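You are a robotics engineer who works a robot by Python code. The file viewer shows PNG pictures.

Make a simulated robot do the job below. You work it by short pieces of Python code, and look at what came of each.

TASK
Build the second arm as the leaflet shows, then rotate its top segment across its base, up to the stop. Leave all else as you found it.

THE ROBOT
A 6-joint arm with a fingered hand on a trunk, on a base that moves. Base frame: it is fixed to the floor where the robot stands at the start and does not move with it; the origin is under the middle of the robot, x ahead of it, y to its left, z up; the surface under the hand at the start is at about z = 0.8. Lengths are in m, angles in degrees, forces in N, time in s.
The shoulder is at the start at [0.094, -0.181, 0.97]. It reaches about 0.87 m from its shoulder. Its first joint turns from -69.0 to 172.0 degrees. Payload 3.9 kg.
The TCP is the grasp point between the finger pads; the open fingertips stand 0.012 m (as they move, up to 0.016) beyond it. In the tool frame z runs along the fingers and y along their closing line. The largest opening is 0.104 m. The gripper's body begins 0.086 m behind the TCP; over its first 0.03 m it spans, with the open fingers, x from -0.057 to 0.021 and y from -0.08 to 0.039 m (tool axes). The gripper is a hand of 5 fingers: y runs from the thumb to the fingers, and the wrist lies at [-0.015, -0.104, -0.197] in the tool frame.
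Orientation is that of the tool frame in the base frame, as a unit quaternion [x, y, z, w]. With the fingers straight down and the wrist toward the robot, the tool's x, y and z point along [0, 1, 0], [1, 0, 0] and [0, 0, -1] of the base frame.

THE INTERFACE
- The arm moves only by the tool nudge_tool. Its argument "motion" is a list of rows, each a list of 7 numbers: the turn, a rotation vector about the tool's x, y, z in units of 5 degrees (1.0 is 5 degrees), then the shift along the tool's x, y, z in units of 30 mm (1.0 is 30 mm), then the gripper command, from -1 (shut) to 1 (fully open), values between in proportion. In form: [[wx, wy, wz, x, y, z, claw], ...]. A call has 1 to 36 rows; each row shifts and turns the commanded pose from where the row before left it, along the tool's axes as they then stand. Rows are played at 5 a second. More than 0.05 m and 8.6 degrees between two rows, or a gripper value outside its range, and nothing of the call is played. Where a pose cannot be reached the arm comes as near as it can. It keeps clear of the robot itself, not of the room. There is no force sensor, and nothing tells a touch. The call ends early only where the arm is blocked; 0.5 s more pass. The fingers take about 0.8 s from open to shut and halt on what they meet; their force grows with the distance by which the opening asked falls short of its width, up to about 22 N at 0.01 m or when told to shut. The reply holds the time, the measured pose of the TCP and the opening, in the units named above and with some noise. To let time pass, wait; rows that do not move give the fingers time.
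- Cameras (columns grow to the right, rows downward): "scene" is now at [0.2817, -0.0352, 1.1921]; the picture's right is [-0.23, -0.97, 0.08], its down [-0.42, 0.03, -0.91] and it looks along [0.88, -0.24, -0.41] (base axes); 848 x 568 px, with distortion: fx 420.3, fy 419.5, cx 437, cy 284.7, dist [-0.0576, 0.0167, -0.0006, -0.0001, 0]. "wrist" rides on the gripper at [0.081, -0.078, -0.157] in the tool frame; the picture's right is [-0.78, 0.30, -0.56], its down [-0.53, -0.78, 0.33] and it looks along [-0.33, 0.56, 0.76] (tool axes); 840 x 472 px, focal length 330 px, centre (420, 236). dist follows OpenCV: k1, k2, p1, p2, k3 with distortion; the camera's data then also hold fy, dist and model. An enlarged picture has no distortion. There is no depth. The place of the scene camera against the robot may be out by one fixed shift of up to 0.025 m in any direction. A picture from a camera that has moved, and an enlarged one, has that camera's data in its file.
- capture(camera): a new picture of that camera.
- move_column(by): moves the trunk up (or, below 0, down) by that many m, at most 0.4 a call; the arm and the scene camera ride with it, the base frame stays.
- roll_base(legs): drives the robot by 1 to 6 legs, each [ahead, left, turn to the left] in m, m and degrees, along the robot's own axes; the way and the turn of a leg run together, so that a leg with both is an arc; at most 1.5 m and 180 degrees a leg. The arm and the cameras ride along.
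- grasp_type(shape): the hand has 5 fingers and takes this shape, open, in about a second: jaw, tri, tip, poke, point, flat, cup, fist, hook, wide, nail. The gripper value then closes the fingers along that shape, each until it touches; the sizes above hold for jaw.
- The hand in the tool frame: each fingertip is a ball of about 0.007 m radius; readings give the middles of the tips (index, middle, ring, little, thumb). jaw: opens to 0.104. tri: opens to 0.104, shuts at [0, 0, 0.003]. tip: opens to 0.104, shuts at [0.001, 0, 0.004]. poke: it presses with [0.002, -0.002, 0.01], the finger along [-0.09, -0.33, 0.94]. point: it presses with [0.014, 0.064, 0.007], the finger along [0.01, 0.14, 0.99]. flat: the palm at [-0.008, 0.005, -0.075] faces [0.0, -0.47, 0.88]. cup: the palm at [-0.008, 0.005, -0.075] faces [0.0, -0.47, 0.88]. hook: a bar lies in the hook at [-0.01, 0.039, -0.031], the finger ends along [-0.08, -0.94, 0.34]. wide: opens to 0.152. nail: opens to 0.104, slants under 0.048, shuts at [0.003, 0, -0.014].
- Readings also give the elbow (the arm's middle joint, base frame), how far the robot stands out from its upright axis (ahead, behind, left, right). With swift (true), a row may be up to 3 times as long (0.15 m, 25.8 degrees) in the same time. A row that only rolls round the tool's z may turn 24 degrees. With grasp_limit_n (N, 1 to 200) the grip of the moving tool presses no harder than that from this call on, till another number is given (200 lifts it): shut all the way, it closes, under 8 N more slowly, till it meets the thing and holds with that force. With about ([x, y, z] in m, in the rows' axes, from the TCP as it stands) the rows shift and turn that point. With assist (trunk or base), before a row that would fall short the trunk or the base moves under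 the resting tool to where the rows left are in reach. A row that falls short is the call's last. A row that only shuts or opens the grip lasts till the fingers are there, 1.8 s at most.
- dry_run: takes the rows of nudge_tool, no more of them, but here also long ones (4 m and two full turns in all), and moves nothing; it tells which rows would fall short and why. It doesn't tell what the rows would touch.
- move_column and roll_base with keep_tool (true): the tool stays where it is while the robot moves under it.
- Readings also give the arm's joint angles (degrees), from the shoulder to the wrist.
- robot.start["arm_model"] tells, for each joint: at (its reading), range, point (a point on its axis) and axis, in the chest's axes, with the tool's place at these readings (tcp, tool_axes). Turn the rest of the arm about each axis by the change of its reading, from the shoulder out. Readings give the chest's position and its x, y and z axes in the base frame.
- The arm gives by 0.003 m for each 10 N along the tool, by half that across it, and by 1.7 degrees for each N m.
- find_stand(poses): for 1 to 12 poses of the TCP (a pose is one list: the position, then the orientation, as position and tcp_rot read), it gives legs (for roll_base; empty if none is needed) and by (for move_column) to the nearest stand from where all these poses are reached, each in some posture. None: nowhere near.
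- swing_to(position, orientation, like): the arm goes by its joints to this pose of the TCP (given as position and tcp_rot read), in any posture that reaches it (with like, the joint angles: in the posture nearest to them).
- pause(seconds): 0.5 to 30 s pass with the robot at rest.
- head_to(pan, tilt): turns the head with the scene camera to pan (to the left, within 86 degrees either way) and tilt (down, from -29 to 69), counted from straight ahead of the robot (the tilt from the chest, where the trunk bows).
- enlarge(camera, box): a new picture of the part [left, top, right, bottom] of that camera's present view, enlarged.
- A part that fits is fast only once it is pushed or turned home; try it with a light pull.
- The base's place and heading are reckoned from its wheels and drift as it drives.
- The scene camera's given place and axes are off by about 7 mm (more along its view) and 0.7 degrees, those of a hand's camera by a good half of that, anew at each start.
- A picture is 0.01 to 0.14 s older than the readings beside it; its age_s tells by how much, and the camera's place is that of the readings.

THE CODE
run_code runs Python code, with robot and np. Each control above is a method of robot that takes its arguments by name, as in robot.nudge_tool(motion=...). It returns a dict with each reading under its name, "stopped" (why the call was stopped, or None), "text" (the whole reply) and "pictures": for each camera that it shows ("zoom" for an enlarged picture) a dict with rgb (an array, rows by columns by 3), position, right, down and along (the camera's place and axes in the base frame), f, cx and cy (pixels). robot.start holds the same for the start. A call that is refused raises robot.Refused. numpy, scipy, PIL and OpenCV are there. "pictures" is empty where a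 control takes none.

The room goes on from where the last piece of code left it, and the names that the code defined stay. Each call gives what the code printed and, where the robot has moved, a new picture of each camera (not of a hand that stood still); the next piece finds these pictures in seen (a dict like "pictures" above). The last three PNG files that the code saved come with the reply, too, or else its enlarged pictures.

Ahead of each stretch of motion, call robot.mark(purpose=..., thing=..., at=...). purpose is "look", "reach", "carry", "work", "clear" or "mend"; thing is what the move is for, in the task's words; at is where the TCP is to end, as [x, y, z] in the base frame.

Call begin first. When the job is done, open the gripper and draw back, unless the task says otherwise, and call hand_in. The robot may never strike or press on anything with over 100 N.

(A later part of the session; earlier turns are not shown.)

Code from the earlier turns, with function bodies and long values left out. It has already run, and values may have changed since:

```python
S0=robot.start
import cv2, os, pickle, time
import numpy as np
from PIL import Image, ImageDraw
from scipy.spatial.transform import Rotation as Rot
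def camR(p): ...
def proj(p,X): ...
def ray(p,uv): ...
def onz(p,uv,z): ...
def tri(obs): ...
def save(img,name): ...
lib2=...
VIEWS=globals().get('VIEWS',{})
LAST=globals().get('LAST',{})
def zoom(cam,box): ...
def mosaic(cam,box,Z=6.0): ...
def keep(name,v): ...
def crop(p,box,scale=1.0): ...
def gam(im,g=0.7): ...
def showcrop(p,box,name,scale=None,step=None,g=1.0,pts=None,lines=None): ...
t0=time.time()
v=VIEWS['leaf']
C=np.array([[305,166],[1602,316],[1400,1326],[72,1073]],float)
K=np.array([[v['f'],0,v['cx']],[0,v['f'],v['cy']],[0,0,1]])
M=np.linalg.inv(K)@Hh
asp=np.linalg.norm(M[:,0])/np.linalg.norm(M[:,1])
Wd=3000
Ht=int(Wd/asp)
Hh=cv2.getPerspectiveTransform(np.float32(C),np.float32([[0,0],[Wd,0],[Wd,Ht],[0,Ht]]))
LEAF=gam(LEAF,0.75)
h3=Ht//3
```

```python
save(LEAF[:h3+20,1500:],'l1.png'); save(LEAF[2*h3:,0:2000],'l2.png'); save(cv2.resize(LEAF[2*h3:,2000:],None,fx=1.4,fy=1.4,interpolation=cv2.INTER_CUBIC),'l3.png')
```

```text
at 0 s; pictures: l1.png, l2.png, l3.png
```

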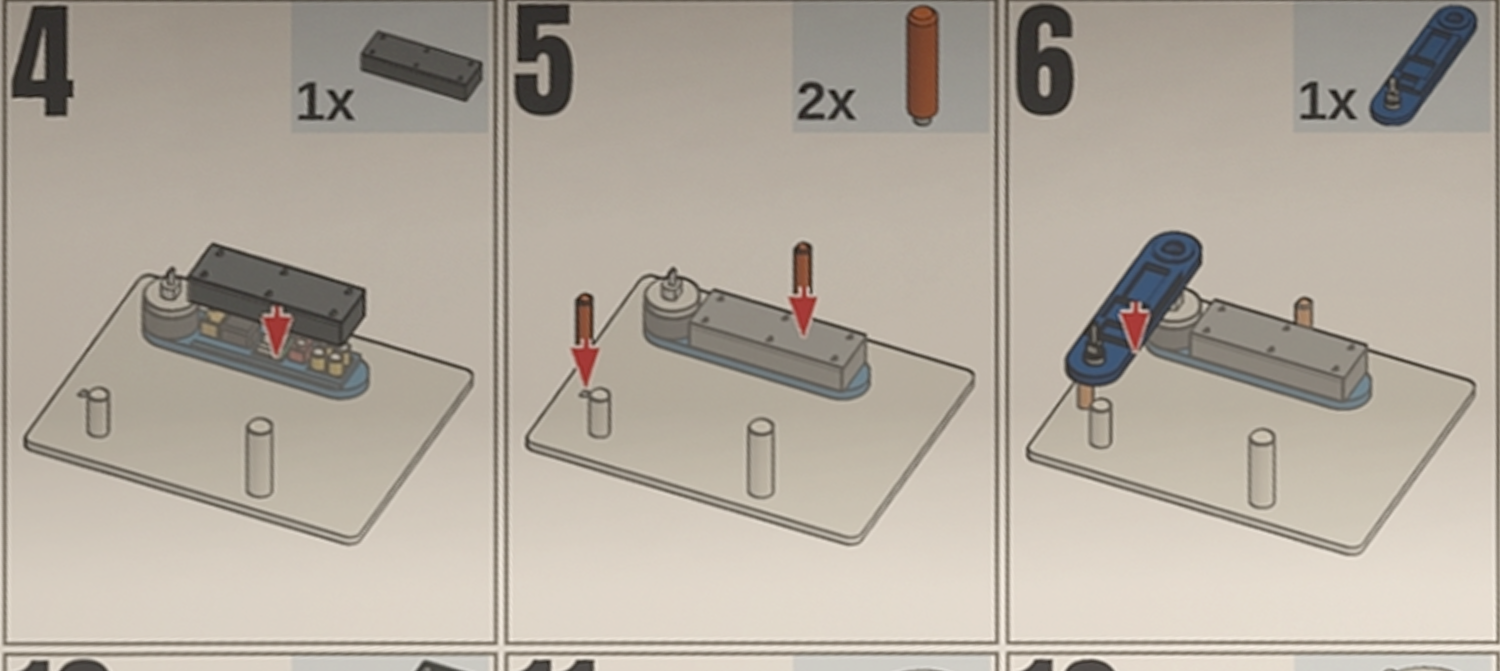

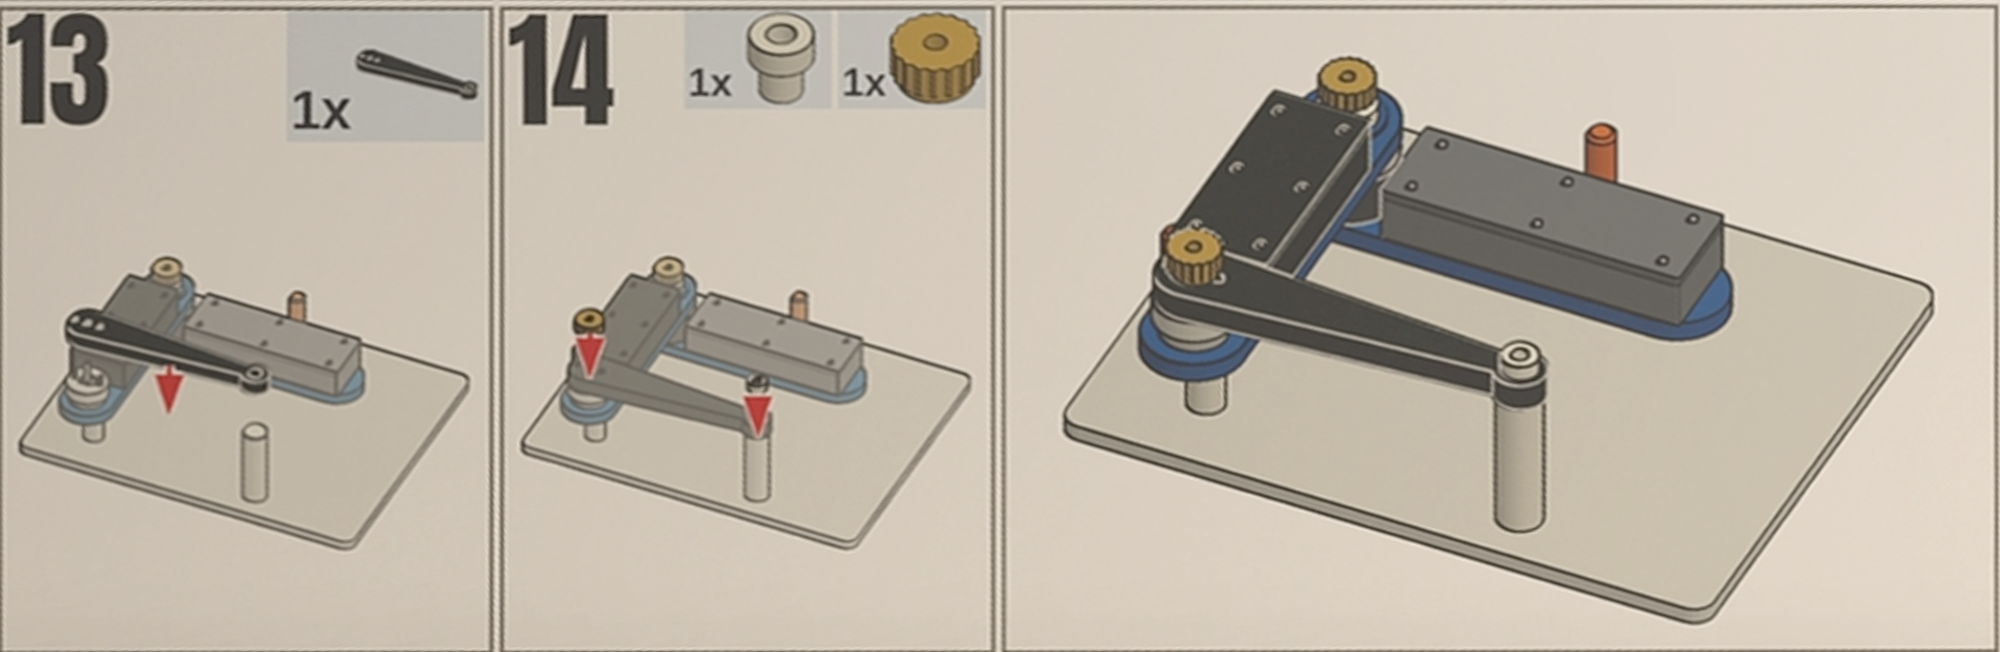

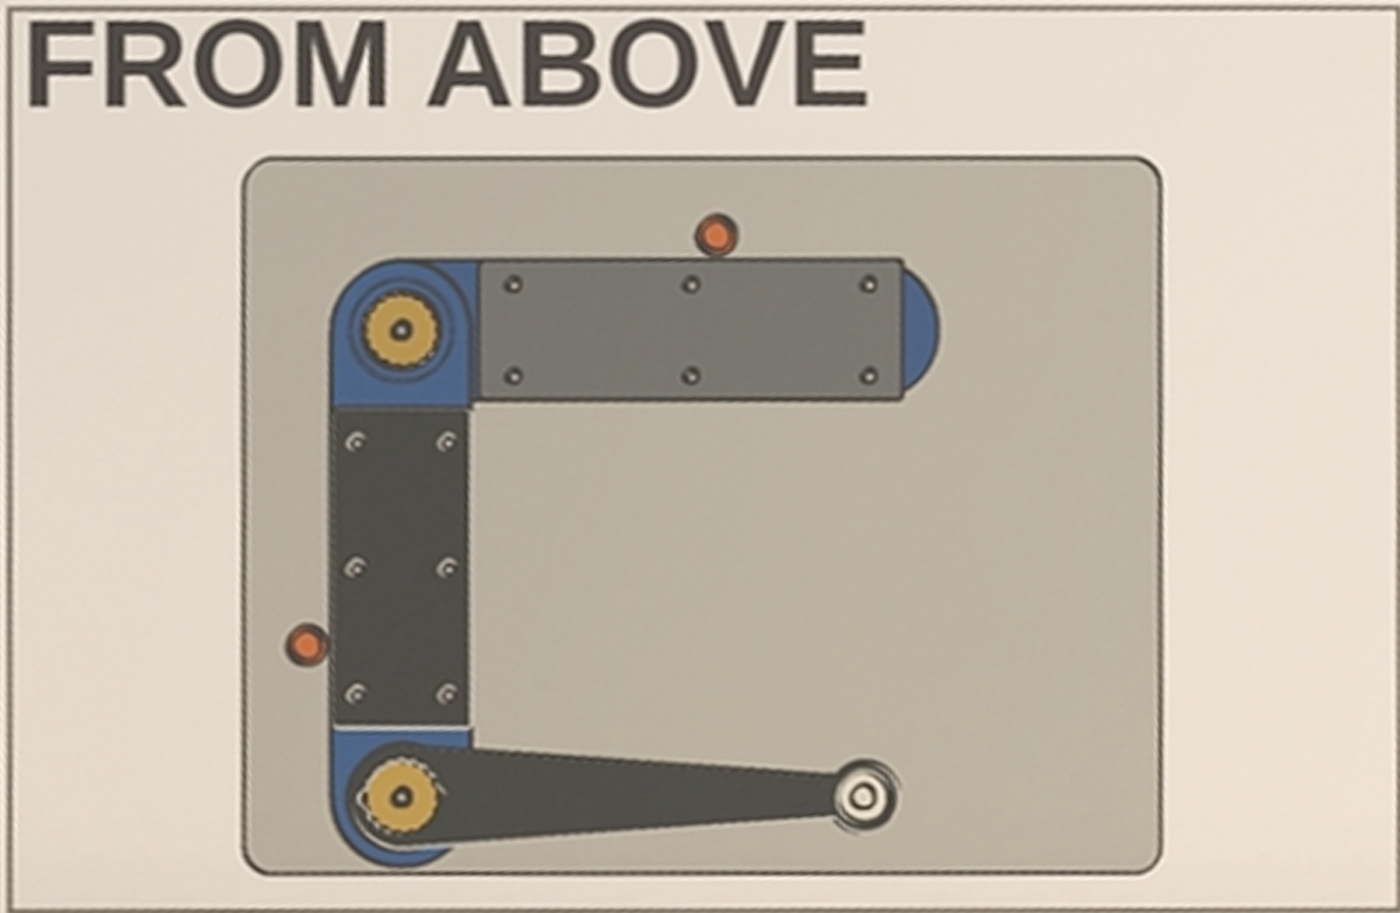

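```python
def upd(r):
    LAST.update({k:v for k,v in r.items() if k not in('pictures','text','arm_model')})
    return r
robot.mark(purpose='look',thing='parts tray',at=[0.5168,-0.4952,0.9374])
r=upd(robot.head_to(pan=-36,tilt=24))
print(r['text'])
```

```text
t: 1.3
position: [0.5166, -0.4951, 0.9375]
tcp_rot: [0.707, 0.707, 0.0, -0.001]
width: 0.1035
shape: jaw
fingertips: [[0.0064, 0.0586, 0.0032], [-0.011, 0.059, 0.0036], [-0.0276, 0.0588, 0.0007], [-0.0428, 0.0571, -0.0195], [-0.0002, -0.0591, 0.0023]]
joint angles: [62.0, 71.3, 0.0, 105.4, 73.4, -100.8, 14.7]
elbow: [0.1904, -0.4967, 0.9121]
trunk travel left (down, up): [-0.1, 0.357]
robot x, y, heading: [-0.0021, -0.0001, 0.0]
stands out: [0.592, 0.284, 0.284, 0.569]
chest position: [0.0595, -0.0036, 0.9827]
chest axes: [[0.945, 0.0014, -0.327], [0.0, 1.0, 0.0041], [0.327, -0.0039, 0.945]]
head pan, tilt: [-36.0, 24.0]
at 1 s; pictures: scene, wrist
```

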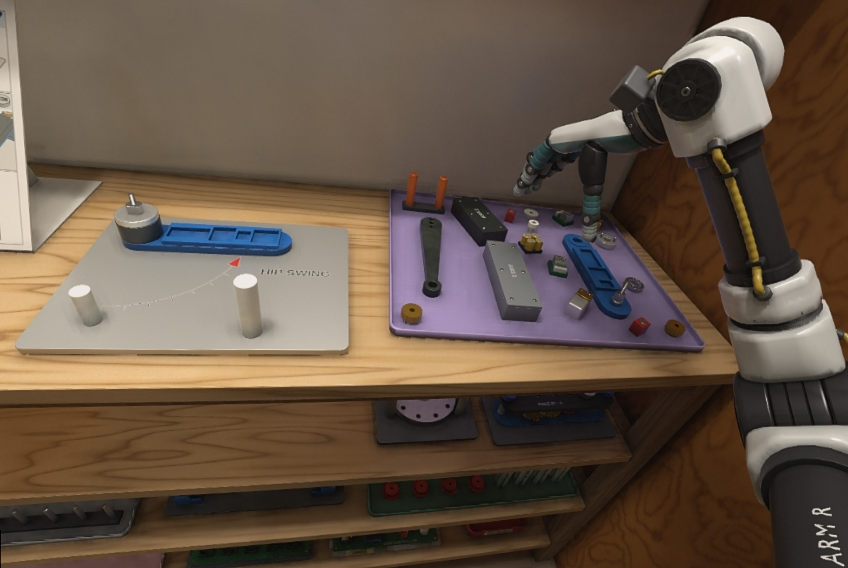

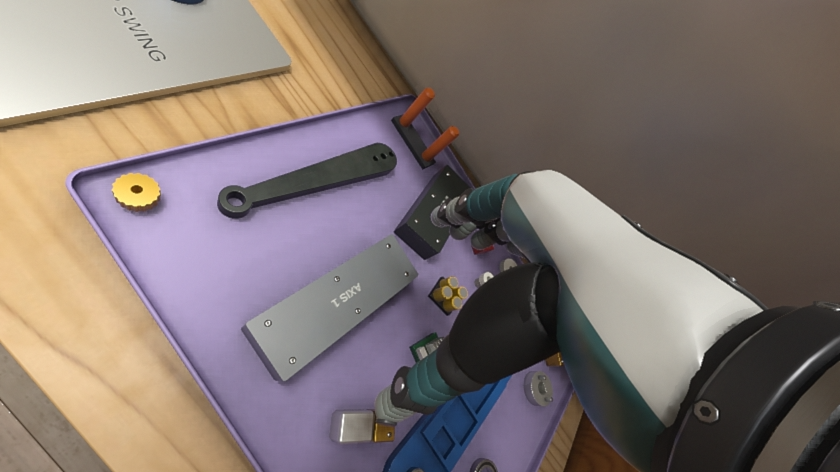

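```python
v=keep('s1',mosaic('scene',[10,110,720,370]))
print(v['rgb'].shape,{k:x for k,x in v.items() if k not in('rgb','state')})
showcrop(v,[2200,200,4350,1600],'a.png',g=0.8)
showcrop(v,[2900,400,3900,1150],'b.png',g=0.8)
showcrop(v,[3300,800,4300,1550],'c.png',g=0.8)
```

```text
(1661, 4437, 3) {'position': array([ 0.248 , -0.0768,  1.162 ]), 'right': array([-0.5548, -0.8103,  0.1887]), 'down': array([-0.6095,  0.2415, -0.7551]), 'along': array([ 0.5663, -0.5339, -0.6279]), 'f': 2521.8, 'cx': np.float64(2685.989372776958), 'cy': np.float64(1108.524386223649), 'age_s': 0.034, 'cam': 'scene'}
at 1 s; pictures: a.png, b.png, c.png
```

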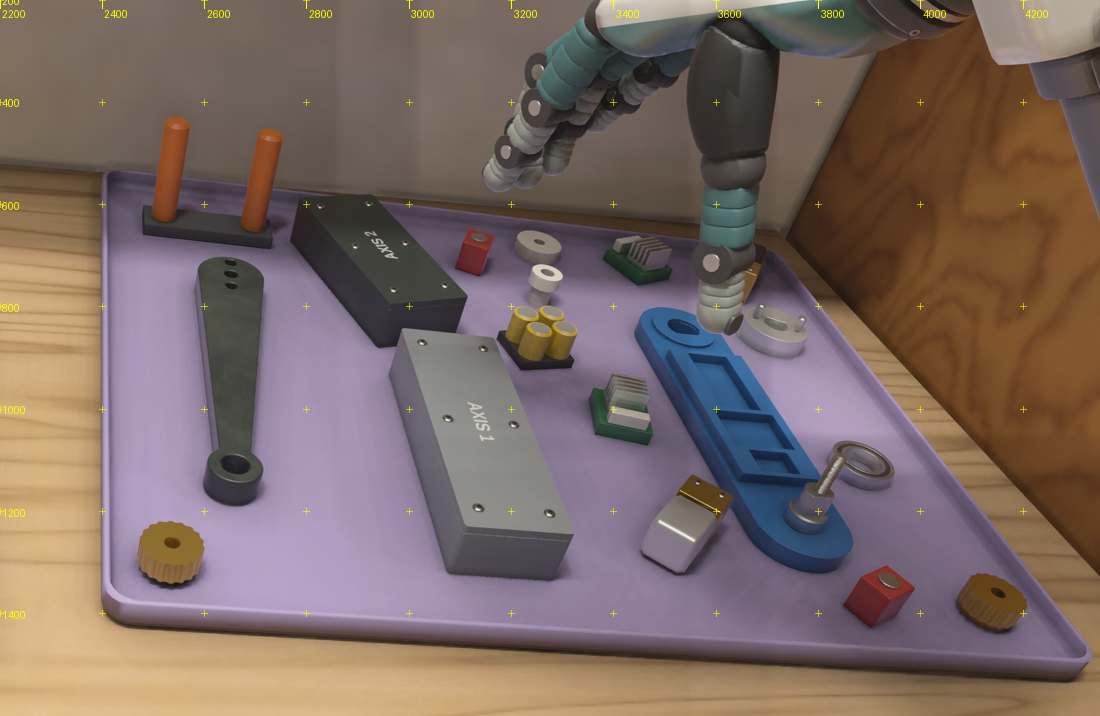

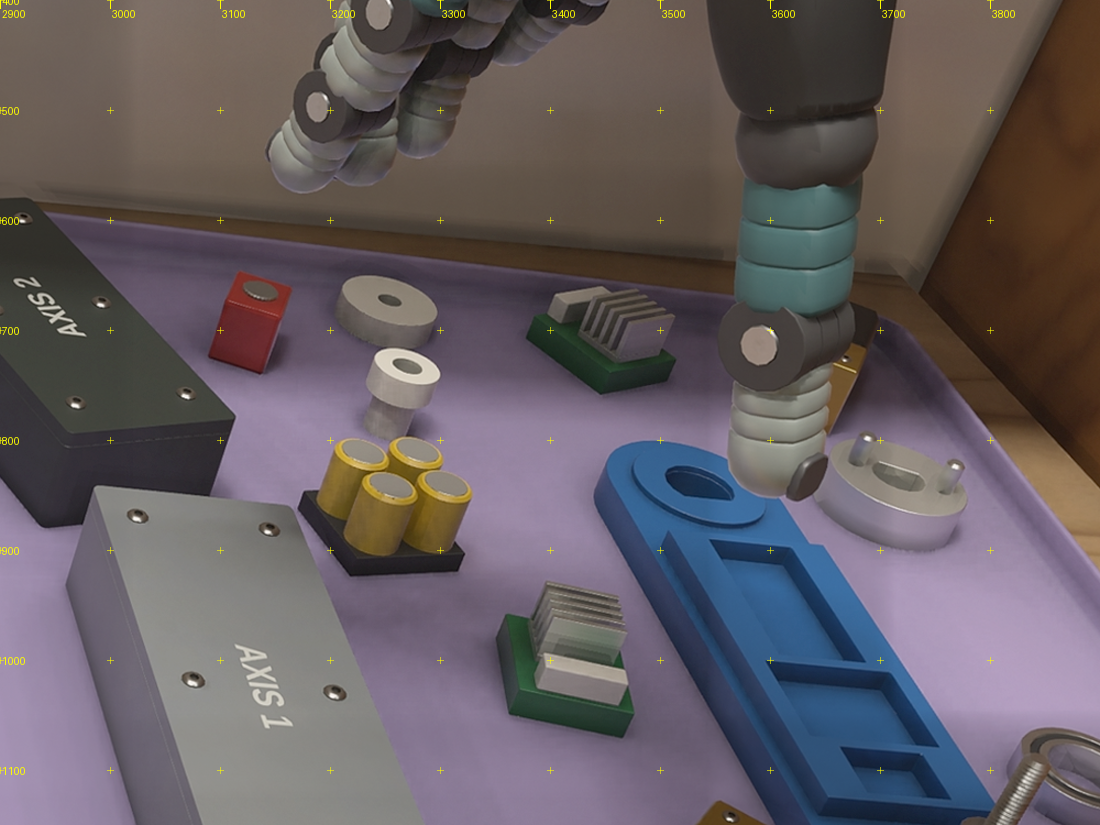

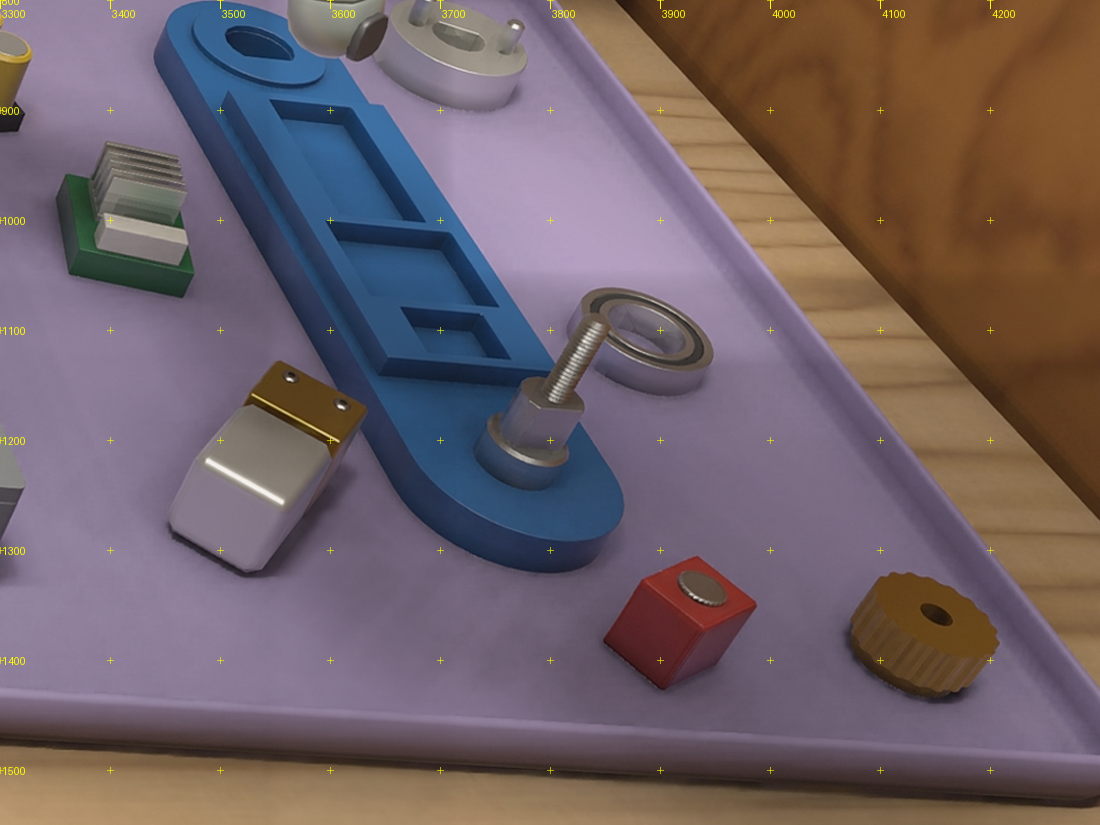

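```python
lib3=r'''
def montage(items,name,half=30,S=4,cols=6,g=0.8):
    tiles=[]
    for it in items:
        v,uv=it[0],it[1]; lab=it[2] if len(it)>2 else ''
        if isinstance(v,str): v=VIEWS[v]
        u0,v0=float(uv[0]),float(uv[1])
        q=crop(v,[u0-half,v0-half,u0+half+1e-6,v0+half+1e-6],S)
        im=Image.fromarray(gam(q['rgb'],g)); d=ImageDraw.Draw(im,'RGBA'); c=half*S; n=2*c
        for a,b in (((c,c-14),(c,c-4)),((c,c+4),(c,c+14)),((c-14,c),(c-4,c)),((c+4,c),(c+14,c))): d.line([a,b],fill=(0,255,0,255))
        d.text((2,2),'%s %.0f,%.0f'%(lab,u0,v0),fill=(255,255,0,255)); d.rectangle([0,0,n-1,n-1],outline=(0,0,0))
        tiles.append(np.array(im))
    while len(tiles)%cols: tiles.append(np.zeros_like(tiles[0]))
    save(np.vstack([np.hstack(tiles[i:i+cols]) for i in range(0,len(tiles),cols)]),name)
'''
open('lib3.py','w').write(lib3); exec(lib3)
w=lambda x,y:np.array([x,y])/ (1100/3719)
a=lambda x,y:np.array([x,y])/(1100/2150)+[2200,200]
s=lambda x,y:np.array([x,y])/(1100/3802)
P={'g1':(w(475,574),a(478,508),s(884,358)),'g2':(w(518,640),a(549,513),s(946,373)),'g3':(w(597,495),a(447,418),s(849,281)),'g4':(w(634,552),a(514,424),s(904,294)),
'g5':(w(689,437),a(422,342),s(822,220)),'g6':(w(721,487),a(483,348),s(870,230)),
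'k1':(w(739,392),a(393,290),s(792,177)),'k2':(w(776,428),a(444,286),s(834,180)),'k3':(w(769,348),a(355,246),s(765,145)),'k5':(w(795,309),a(320,206),s(737,115)),
'nut':(w(241,336),a(172,543),s(653,341)),'h2':(w(680,277),a(231,274),s(679,153))}
for k,(u1,u2,u3) in P.items():
    print(k,*tri([(VIEWS['w0'],u1),(VIEWS['s1'],u2)]),*tri([(VIEWS['w0'],u1),(VIEWS['s0'],u3)]))
montage([(n,P[k][i],k) for i,n in enumerate(('w0','s1','s0')) for k in P],'m.png',half=28,S=3)
```

```text
g1 [ 0.4898 -0.4416  0.8251] [0.0015 0.0015] [ 0.4903 -0.4403  0.8322] [0.0033 0.0033]
g2 [ 0.4741 -0.47    0.8255] [0.0019 0.0019] [ 0.4745 -0.4679  0.8337] [0.0033 0.0033]
g3 [ 0.5462 -0.4731  0.8227] [0.0005 0.0005] [ 0.5453 -0.471   0.8303] [0.0025 0.0025]
g4 [ 0.5304 -0.5023  0.8226] [0.0008 0.0008] [ 0.5293 -0.4992  0.831 ] [0.0025 0.0025]
g5 [ 0.6031 -0.5058  0.8201] [0.0007 0.0007] [ 0.6007 -0.5027  0.8282] [0.0015 0.0015]
g6 [ 0.588  -0.5357  0.8191] [0.0001 0.0001] [ 0.5851 -0.5312  0.8287] [0.002 0.002]
k1 [ 0.6499 -0.5246  0.8188] [0.0019 0.0019] [ 0.6493 -0.5217  0.8254] [0.0018 0.0018]
k2 [ 0.6451 -0.5582  0.8172] [0.0015 0.0015] [ 0.6399 -0.5526  0.8276] [0.0009 0.0009]
k3 [ 0.694  -0.5326  0.819 ] [0.0027 0.0027] [ 0.6897 -0.5289  0.8274] [0.0002 0.0002]
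k5 [ 0.7374 -0.54    0.8197] [0.0037 0.0037] [ 0.734  -0.5367  0.8272] [0.0003 0.0003]
nut [ 0.5338 -0.3167  0.8134] [0.0003 0.0003] [ 0.5349 -0.3172  0.8178] [0.0028 0.0028]
h2 [ 0.7068 -0.4599  0.8075] [0.0033 0.0033] [ 0.7051 -0.4583  0.8143] [0.0003 0.0003]
at 1 s; pictures: m.png
```

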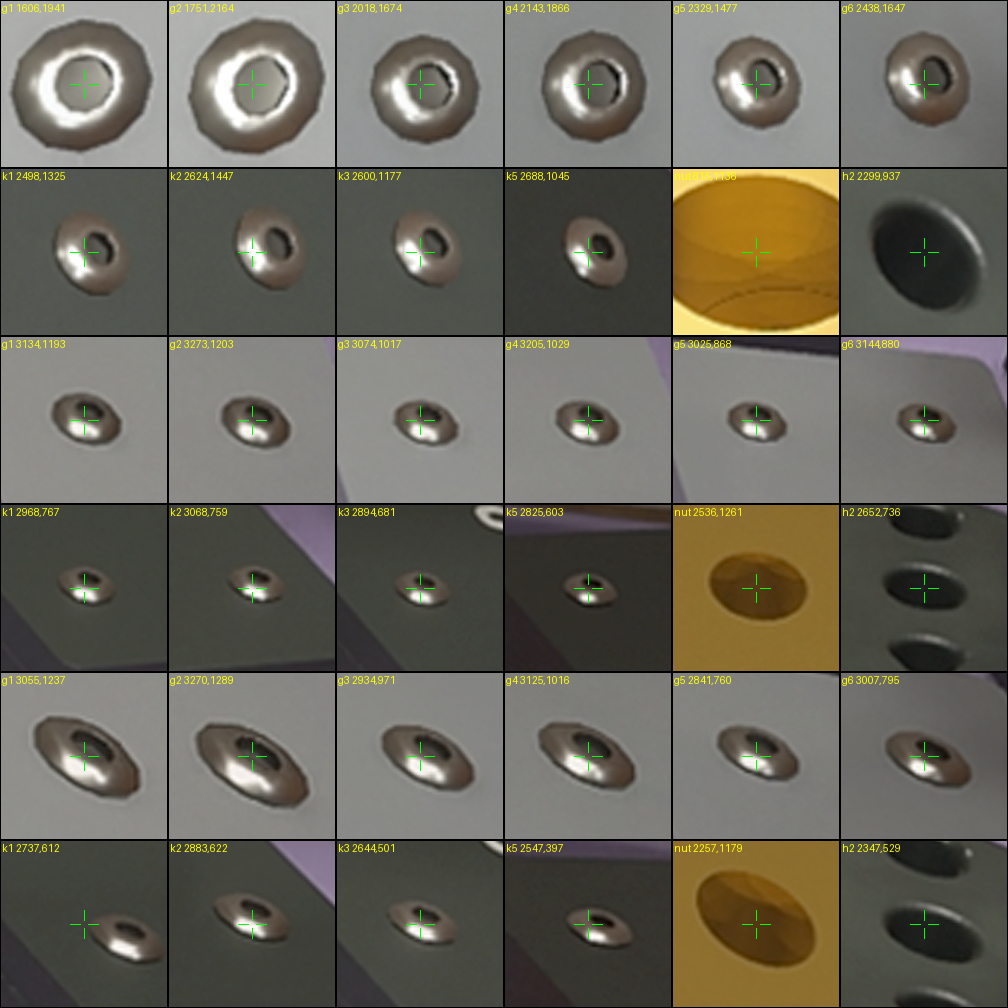

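```python
lib4=r'''
def ortho(p,x0,x1,y0,y1,z,name=None,res=None,step=0.05,g=0.8,T=None,lines=None):
    # picture: up = +x, left = +y  (in frame T if given)
    if res is None: res=max((y1-y0)/1100,(x1-x0)/900)
    W=int((y1-y0)/res); H=int((x1-x0)/res)
    yy=y1-(np.arange(W)+0.5)*res; xx=x1-(np.arange(H)+0.5)*res
    X=np.stack([np.repeat(xx[:,None],W,1),np.repeat(yy[None,:],H,0),np.full((H,W),z)],-1)
    if T is not None: X=X@T[:3,:3].T+T[:3,3]
    uv=proj(p,X)-0.5
    front=((X-p['position'])@p['along'])>0.01
    uv[~front]=-1e4
    im=cv2.remap(p['rgb'],uv[...,0].astype(np.float32),uv[...,1].astype(np.float32),cv2.INTER_CUBIC)
    im=Image.fromarray(gam(im,g)); d=ImageDraw.Draw(im,'RGBA')
    if step:
        for y in np.arange(np.ceil(y0/step),np.floor(y1/step)+1)*step:
            u=(y1-y)/res; d.line([(u,0),(u,H)],fill=(255,255,0,60)); d.text((u+2,2),'%.3f'%y,fill=(255,255,0,255))
        for x in np.arange(np.ceil(x0/step),np.floor(x1/step)+1)*step:
            v=(x1-x)/res; d.line([(0,v),(W,v)],fill=(255,255,0,60)); d.text((2,v+2),'%.3f'%x,fill=(255,255,0,255))
    a=np.array(im)
    if lines is not None:
        for L in lines:
            L=np.asarray(L); uv=np.stack([(y1-L[:,1])/res,(x1-L[:,0])/res],1)
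            cv2.polylines(a,[((uv-0.5)*16).astype(np.int32)],False,(0,255,0),1,cv2.LINE_AA,4)
    if name: save(a,name)
    return a
'''
open('lib4.py','w').write(lib4); exec(lib4)
ortho(VIEWS['s1'],0.25,0.95,-0.9,0.2,0.803,'o.png');
ortho(seen['scene'],0.0,1.1,-1.1,0.4,0.80,'o2.png',step=0.1);
```

```text
at 1 s; pictures: o.png, o2.png
```

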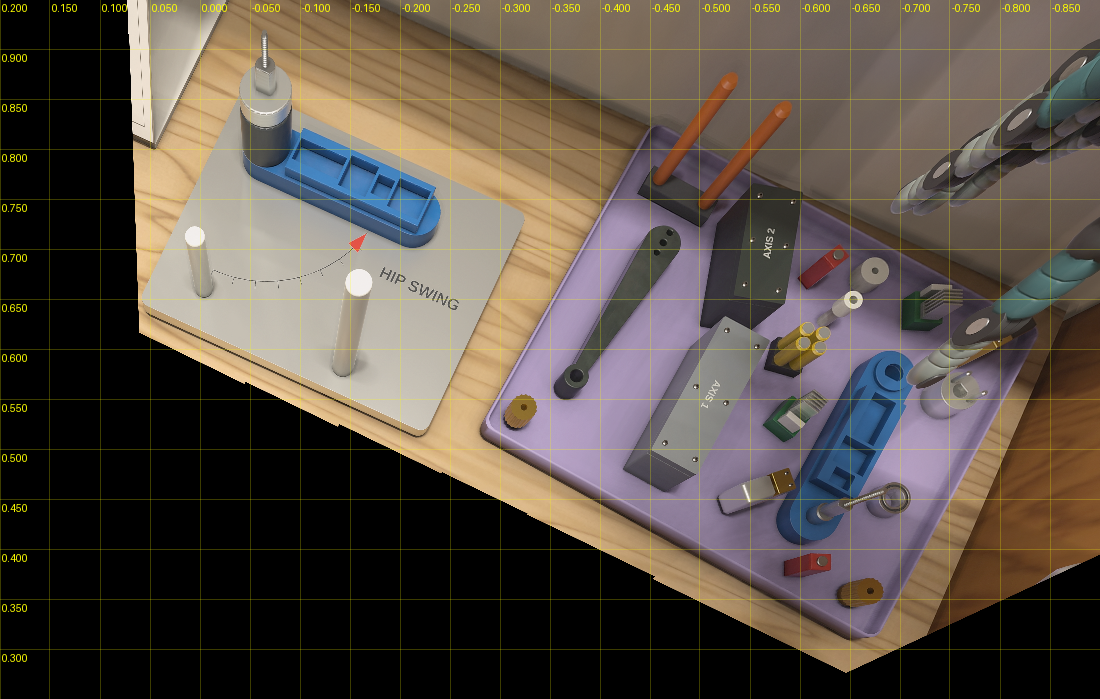

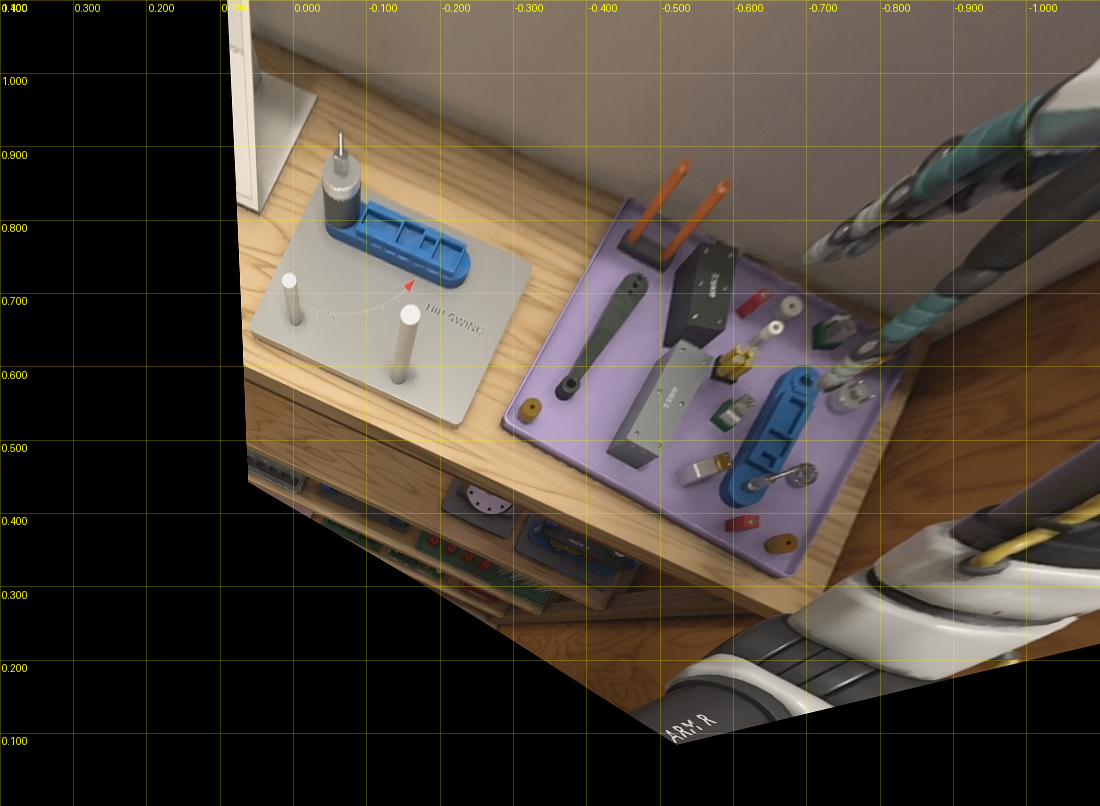

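```python
print({k:v for k,v in LAST.items()})
print({k:v for k,v in seen['wrist'].items() if k!='rgb'})
lib5=r'''
AM=robot.start['arm_model']
Q0=np.array(AM['at']); QR=np.array(AM['range']); JP=np.array(AM['point']); JA=np.array(AM['axis'])
def orth(R):
    u,s,vt=np.linalg.svd(np.array(R,float)); return u@vt
def mkT(R,p):
    T=np.eye(4); T[:3,:3]=R; T[:3,3]=p; return T
def inv(T): return np.linalg.inv(T)
def app(T,X): return np.asarray(X,float)@T[:3,:3].T+T[:3,3]
TOOL0=mkT(orth(np.array(AM['tool_axes']).T),AM['tcp'])
def chestT(st=None):
    st=st or LAST
    return mkT(orth(np.array(st['chest axes']).T),st['chest position'])
def fk(q,C=None,pts=False):
    T=(chestT() if C is None else C).copy(); out=[]
    for i in range(7):
        out.append(app(T,JP[i]))
        if i==2: continue
        R=Rot.from_rotvec(JA[i]/np.linalg.norm(JA[i])*np.radians(q[i]-Q0[i])).as_matrix()
        T=T@mkT(R,JP[i]-R@JP[i])
    return (T@TOOL0,np.array(out)) if pts else T@TOOL0
FREE=[0,1,3,4,5,6]
def ik(T,q0=None,C=None,lim=True):
    q=np.array(LAST['joint angles'] if q0 is None else q0,float); C=chestT() if C is None else C
    for it in range(60):
        M=C.copy(); ax=[]; pp=[]
        for i in FREE:
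            a=JA[i]/np.linalg.norm(JA[i]); ax.append(M[:3,:3]@a); pp.append(app(M,JP[i]))
            R=cv2.Rodrigues(a*np.radians(q[i]-Q0[i]))[0]; M=M@mkT(R,JP[i]-R@JP[i])
        F=M@TOOL0
        e=np.r_[T[:3,3]-F[:3,3],0.2*cv2.Rodrigues(T[:3,:3]@F[:3,:3].T)[0].ravel()]
        if np.linalg.norm(e)<1e-5: break
        J=np.array([np.r_[np.cross(a,F[:3,3]-p),0.2*a] for a,p in zip(ax,pp)]).T
        dq=np.linalg.solve(J.T@J+1e-5*np.eye(6),J.T@e)
        m=np.abs(dq).max()
        if m>0.3: dq*=0.3/m
        q[FREE]+=np.degrees(dq)
        if lim: q=np.clip(q,QR[:,0],QR[:,1])
    return q,np.linalg.norm(e)
RD=np.array([[0,1,0],[1,0,0],[0,0,-1.]]).T
def Rz(a): return Rot.from_euler('z',a,degrees=True).as_matrix()
def Rx(a): return Rot.from_euler('x',a,degrees=True).as_matrix()
def Ry(a): return Rot.from_euler('y',a,degrees=True).as_matrix()
def down(p,yaw,ty=0,tx=0):
    return mkT(Rz(yaw)@RD@Ry(ty)@Rx(tx),p)
def toolT(st=None):
    st=st or LAST
    return mkT(Rot.from_quat(st['tcp_rot']).as_matrix(),st['position'])
'''
open('lib5.py','w').write(lib5); exec(lib5)
print(fk(LAST['joint angles'],pts=True)); print(toolT())
spots={'motor1':(0.59,-0.77,0.81),'drvfar':(0.63,-0.72,0.81),'drv':(0.53,-0.59,0.81),'nutR':(0.35,-0.655,0.81),'pins':(0.76,-0.47,0.84),'nutL':(0.535,-0.317,0.81),'pocket1':(0.77,-0.11,0.825),'hub':(0.79,-0.06,0.87),'elbow':(0.65,0.0,0.87),'post':(0.585,-0.145,0.88)}
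for k,p in spots.items():
    line=[]
    for sg in (1,-1):
        q,e=ik(down(p,0)); ok=[]
        for y in range(0,181,5):
            q,e=ik(down(p,sg*y),q)
            if e<1e-3: ok.append(sg*y)
        line+=ok
    print(k,sorted(set(line)))
```

```text
{'stopped': None, 't': 1.3, 'position': [0.5166, -0.4951, 0.9375], 'tcp_rot': [0.707, 0.707, 0.0, -0.001], 'width': 0.1035, 'shape': 'jaw', 'fingertips': [[0.0064, 0.0586, 0.0032], [-0.011, 0.059, 0.0036], [-0.0276, 0.0588, 0.0007], [-0.0428, 0.0571, -0.0195], [-0.0002, -0.0591, 0.0023]], 'joint angles': [62.0, 71.3, 0.0, 105.4, 73.4, -100.8, 14.7], 'elbow': [0.1904, -0.4967, 0.9121], 'trunk travel left (down, up)': [-0.1, 0.357], 'robot x, y, heading': [-0.0021, -0.0001, 0.0], 'stands out': [0.592, 0.284, 0.284, 0.569], 'chest position': [0.0595, -0.0036, 0.9827], 'chest axes': [[0.945, 0.0014, -0.327], [0.0, 1.0, 0.0041], [0.327, -0.0039, 0.945]], 'head pan, tilt': [-36.0, 24.0]}
{'position': array([ 0.4372, -0.4137,  1.0953]), 'right': array([ 0.2967, -0.7772,  0.5548]), 'down': array([-0.7787, -0.5332, -0.3306]), 'along': array([ 0.5528, -0.334 , -0.7635]), 'f': 329.5, 'cx': 420.0, 'cy': 236.0, 'age_s': 0.035}
(array([[-0.0007,  1.    , -0.0005,  0.5138],
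       [ 1.    ,  0.0007, -0.0026, -0.4906],
       [-0.0026, -0.0005, -1.    ,  0.9431],
       [ 0.    ,  0.    ,  0.    ,  1.    ]]), array([[ 0.0947, -0.1112,  0.9709],
       [ 0.0947, -0.1809,  0.9709],
       [ 0.1165, -0.275 ,  0.9477],
       [ 0.189 , -0.4943,  0.9139],
       [ 0.2637, -0.4972,  0.9824],
       [ 0.4095, -0.5051,  1.1405],
       [ 0.4425, -0.5052,  1.0965]]))
[[ 0.      1.     -0.0014  0.5166]
 [ 1.      0.      0.0014 -0.4951]
 [ 0.0014 -0.0014 -1.      0.9375]
 [ 0.      0.      0.      1.    ]]
motor1 []
drvfar []
drv [-90, -85, -80, -75, -70, -65, -60, -55, -50, -45, -40, -35, 0, 5, 10, 15, 20, 25, 30, 35, 40, 45, 50]
nutR [-180, -175, -170, -165, -160, -155, 65, 70, 75]
pins [-60, -55, -50, -45, -40, -35, -30, -25, -20, -15, -10, -5, 0]
nutL [0, 5, 10, 15, 20, 25, 30, 35, 40, 45, 50, 55, 60, 65, 70, 75]
pocket1 [-60, -55, -50, -45, -40, -35, -30, -25, -20, -15, -10, -5, 0, 5, 10, 15, 20, 25, 30, 35, 40, 45, 50, 55, 60]
hub [-40, -35, -30, -25, -20, -15, -10, -5, 0, 5, 10, 15, 20, 25, 30, 35, 40, 45]
elbow []
post []
at 1 s; pictures: none, as the robot has not moved
```

```python
def pose7(T): return list(map(float,T[:3,3]))+list(map(float,Rot.from_matrix(T[:3,:3]).as_quat()))
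for ps in ([down(spots['motor1'],-24),down(spots['pocket1'],-24),down(spots['elbow'],66),down(spots['nutR'],0),down(spots['pins'],-24),down(spots['hub'],66)],
           [down(spots['elbow'],66)],[down(spots['motor1'],-24)],[down(spots['elbow'],-24)],[down(spots['hub'],66)],[down(spots['post'],-24)]):
    print(robot.find_stand(poses=[pose7(T) for T in ps])['text'])
rng=np.random.default_rng(0)
def allik(T,C,n=12):
    sol=[]
    for i in range(n):
        q0=rng.uniform(QR[:,0],QR[:,1]); q,e=ik(T,q0,C)
        if e<1e-3 and not any(np.abs(q-s).max()<2 for s in sol): sol.append(q)
    return sol
for k in ('motor1','elbow','post','pocket1'):
    for dz in (0,0.15,0.3):
        C=chestT(); C[2,3]+=dz
        print(k,dz,[np.round(s).astype(int).tolist() for s in allik(down(spots[k],-24),C,25)])
```

```text
legs: None
by: None
legs: [[0.0, 0.0, 15.0]]
by: 0.0
legs: [[0.0, -0.225, 0.0]]
by: 0.0
legs: [[0.0, 0.0, 15.0]]
by: 0.0
legs: [[0.15, 0.0, 0.0]]
by: 0.0
legs: [[-0.075, 0.0, 0.0]]
by: 0.0
motor1 0 []
motor1 0.15 []
motor1 0.3 []
elbow 0 []
elbow 0.15 []
elbow 0.3 []
post 0 []
post 0.15 [[48, -1, 0, 119, 163, 112, -167]]
post 0.3 [[33, -23, 0, 97, -36, -76, 20]]
pocket1 0 [[86, -17, 0, 53, -28, -89, 30], [85, -5, 0, 63, 162, 95, -160]]
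pocket1 0.15 [[73, -17, 0, 49, -31, -73, 36], [71, -5, 0, 61, 161, 80, -156]]
pocket1 0.3 [[74, -14, 0, 16, -39, -46, 54]]
at 1 s; pictures: scene, wrist
```

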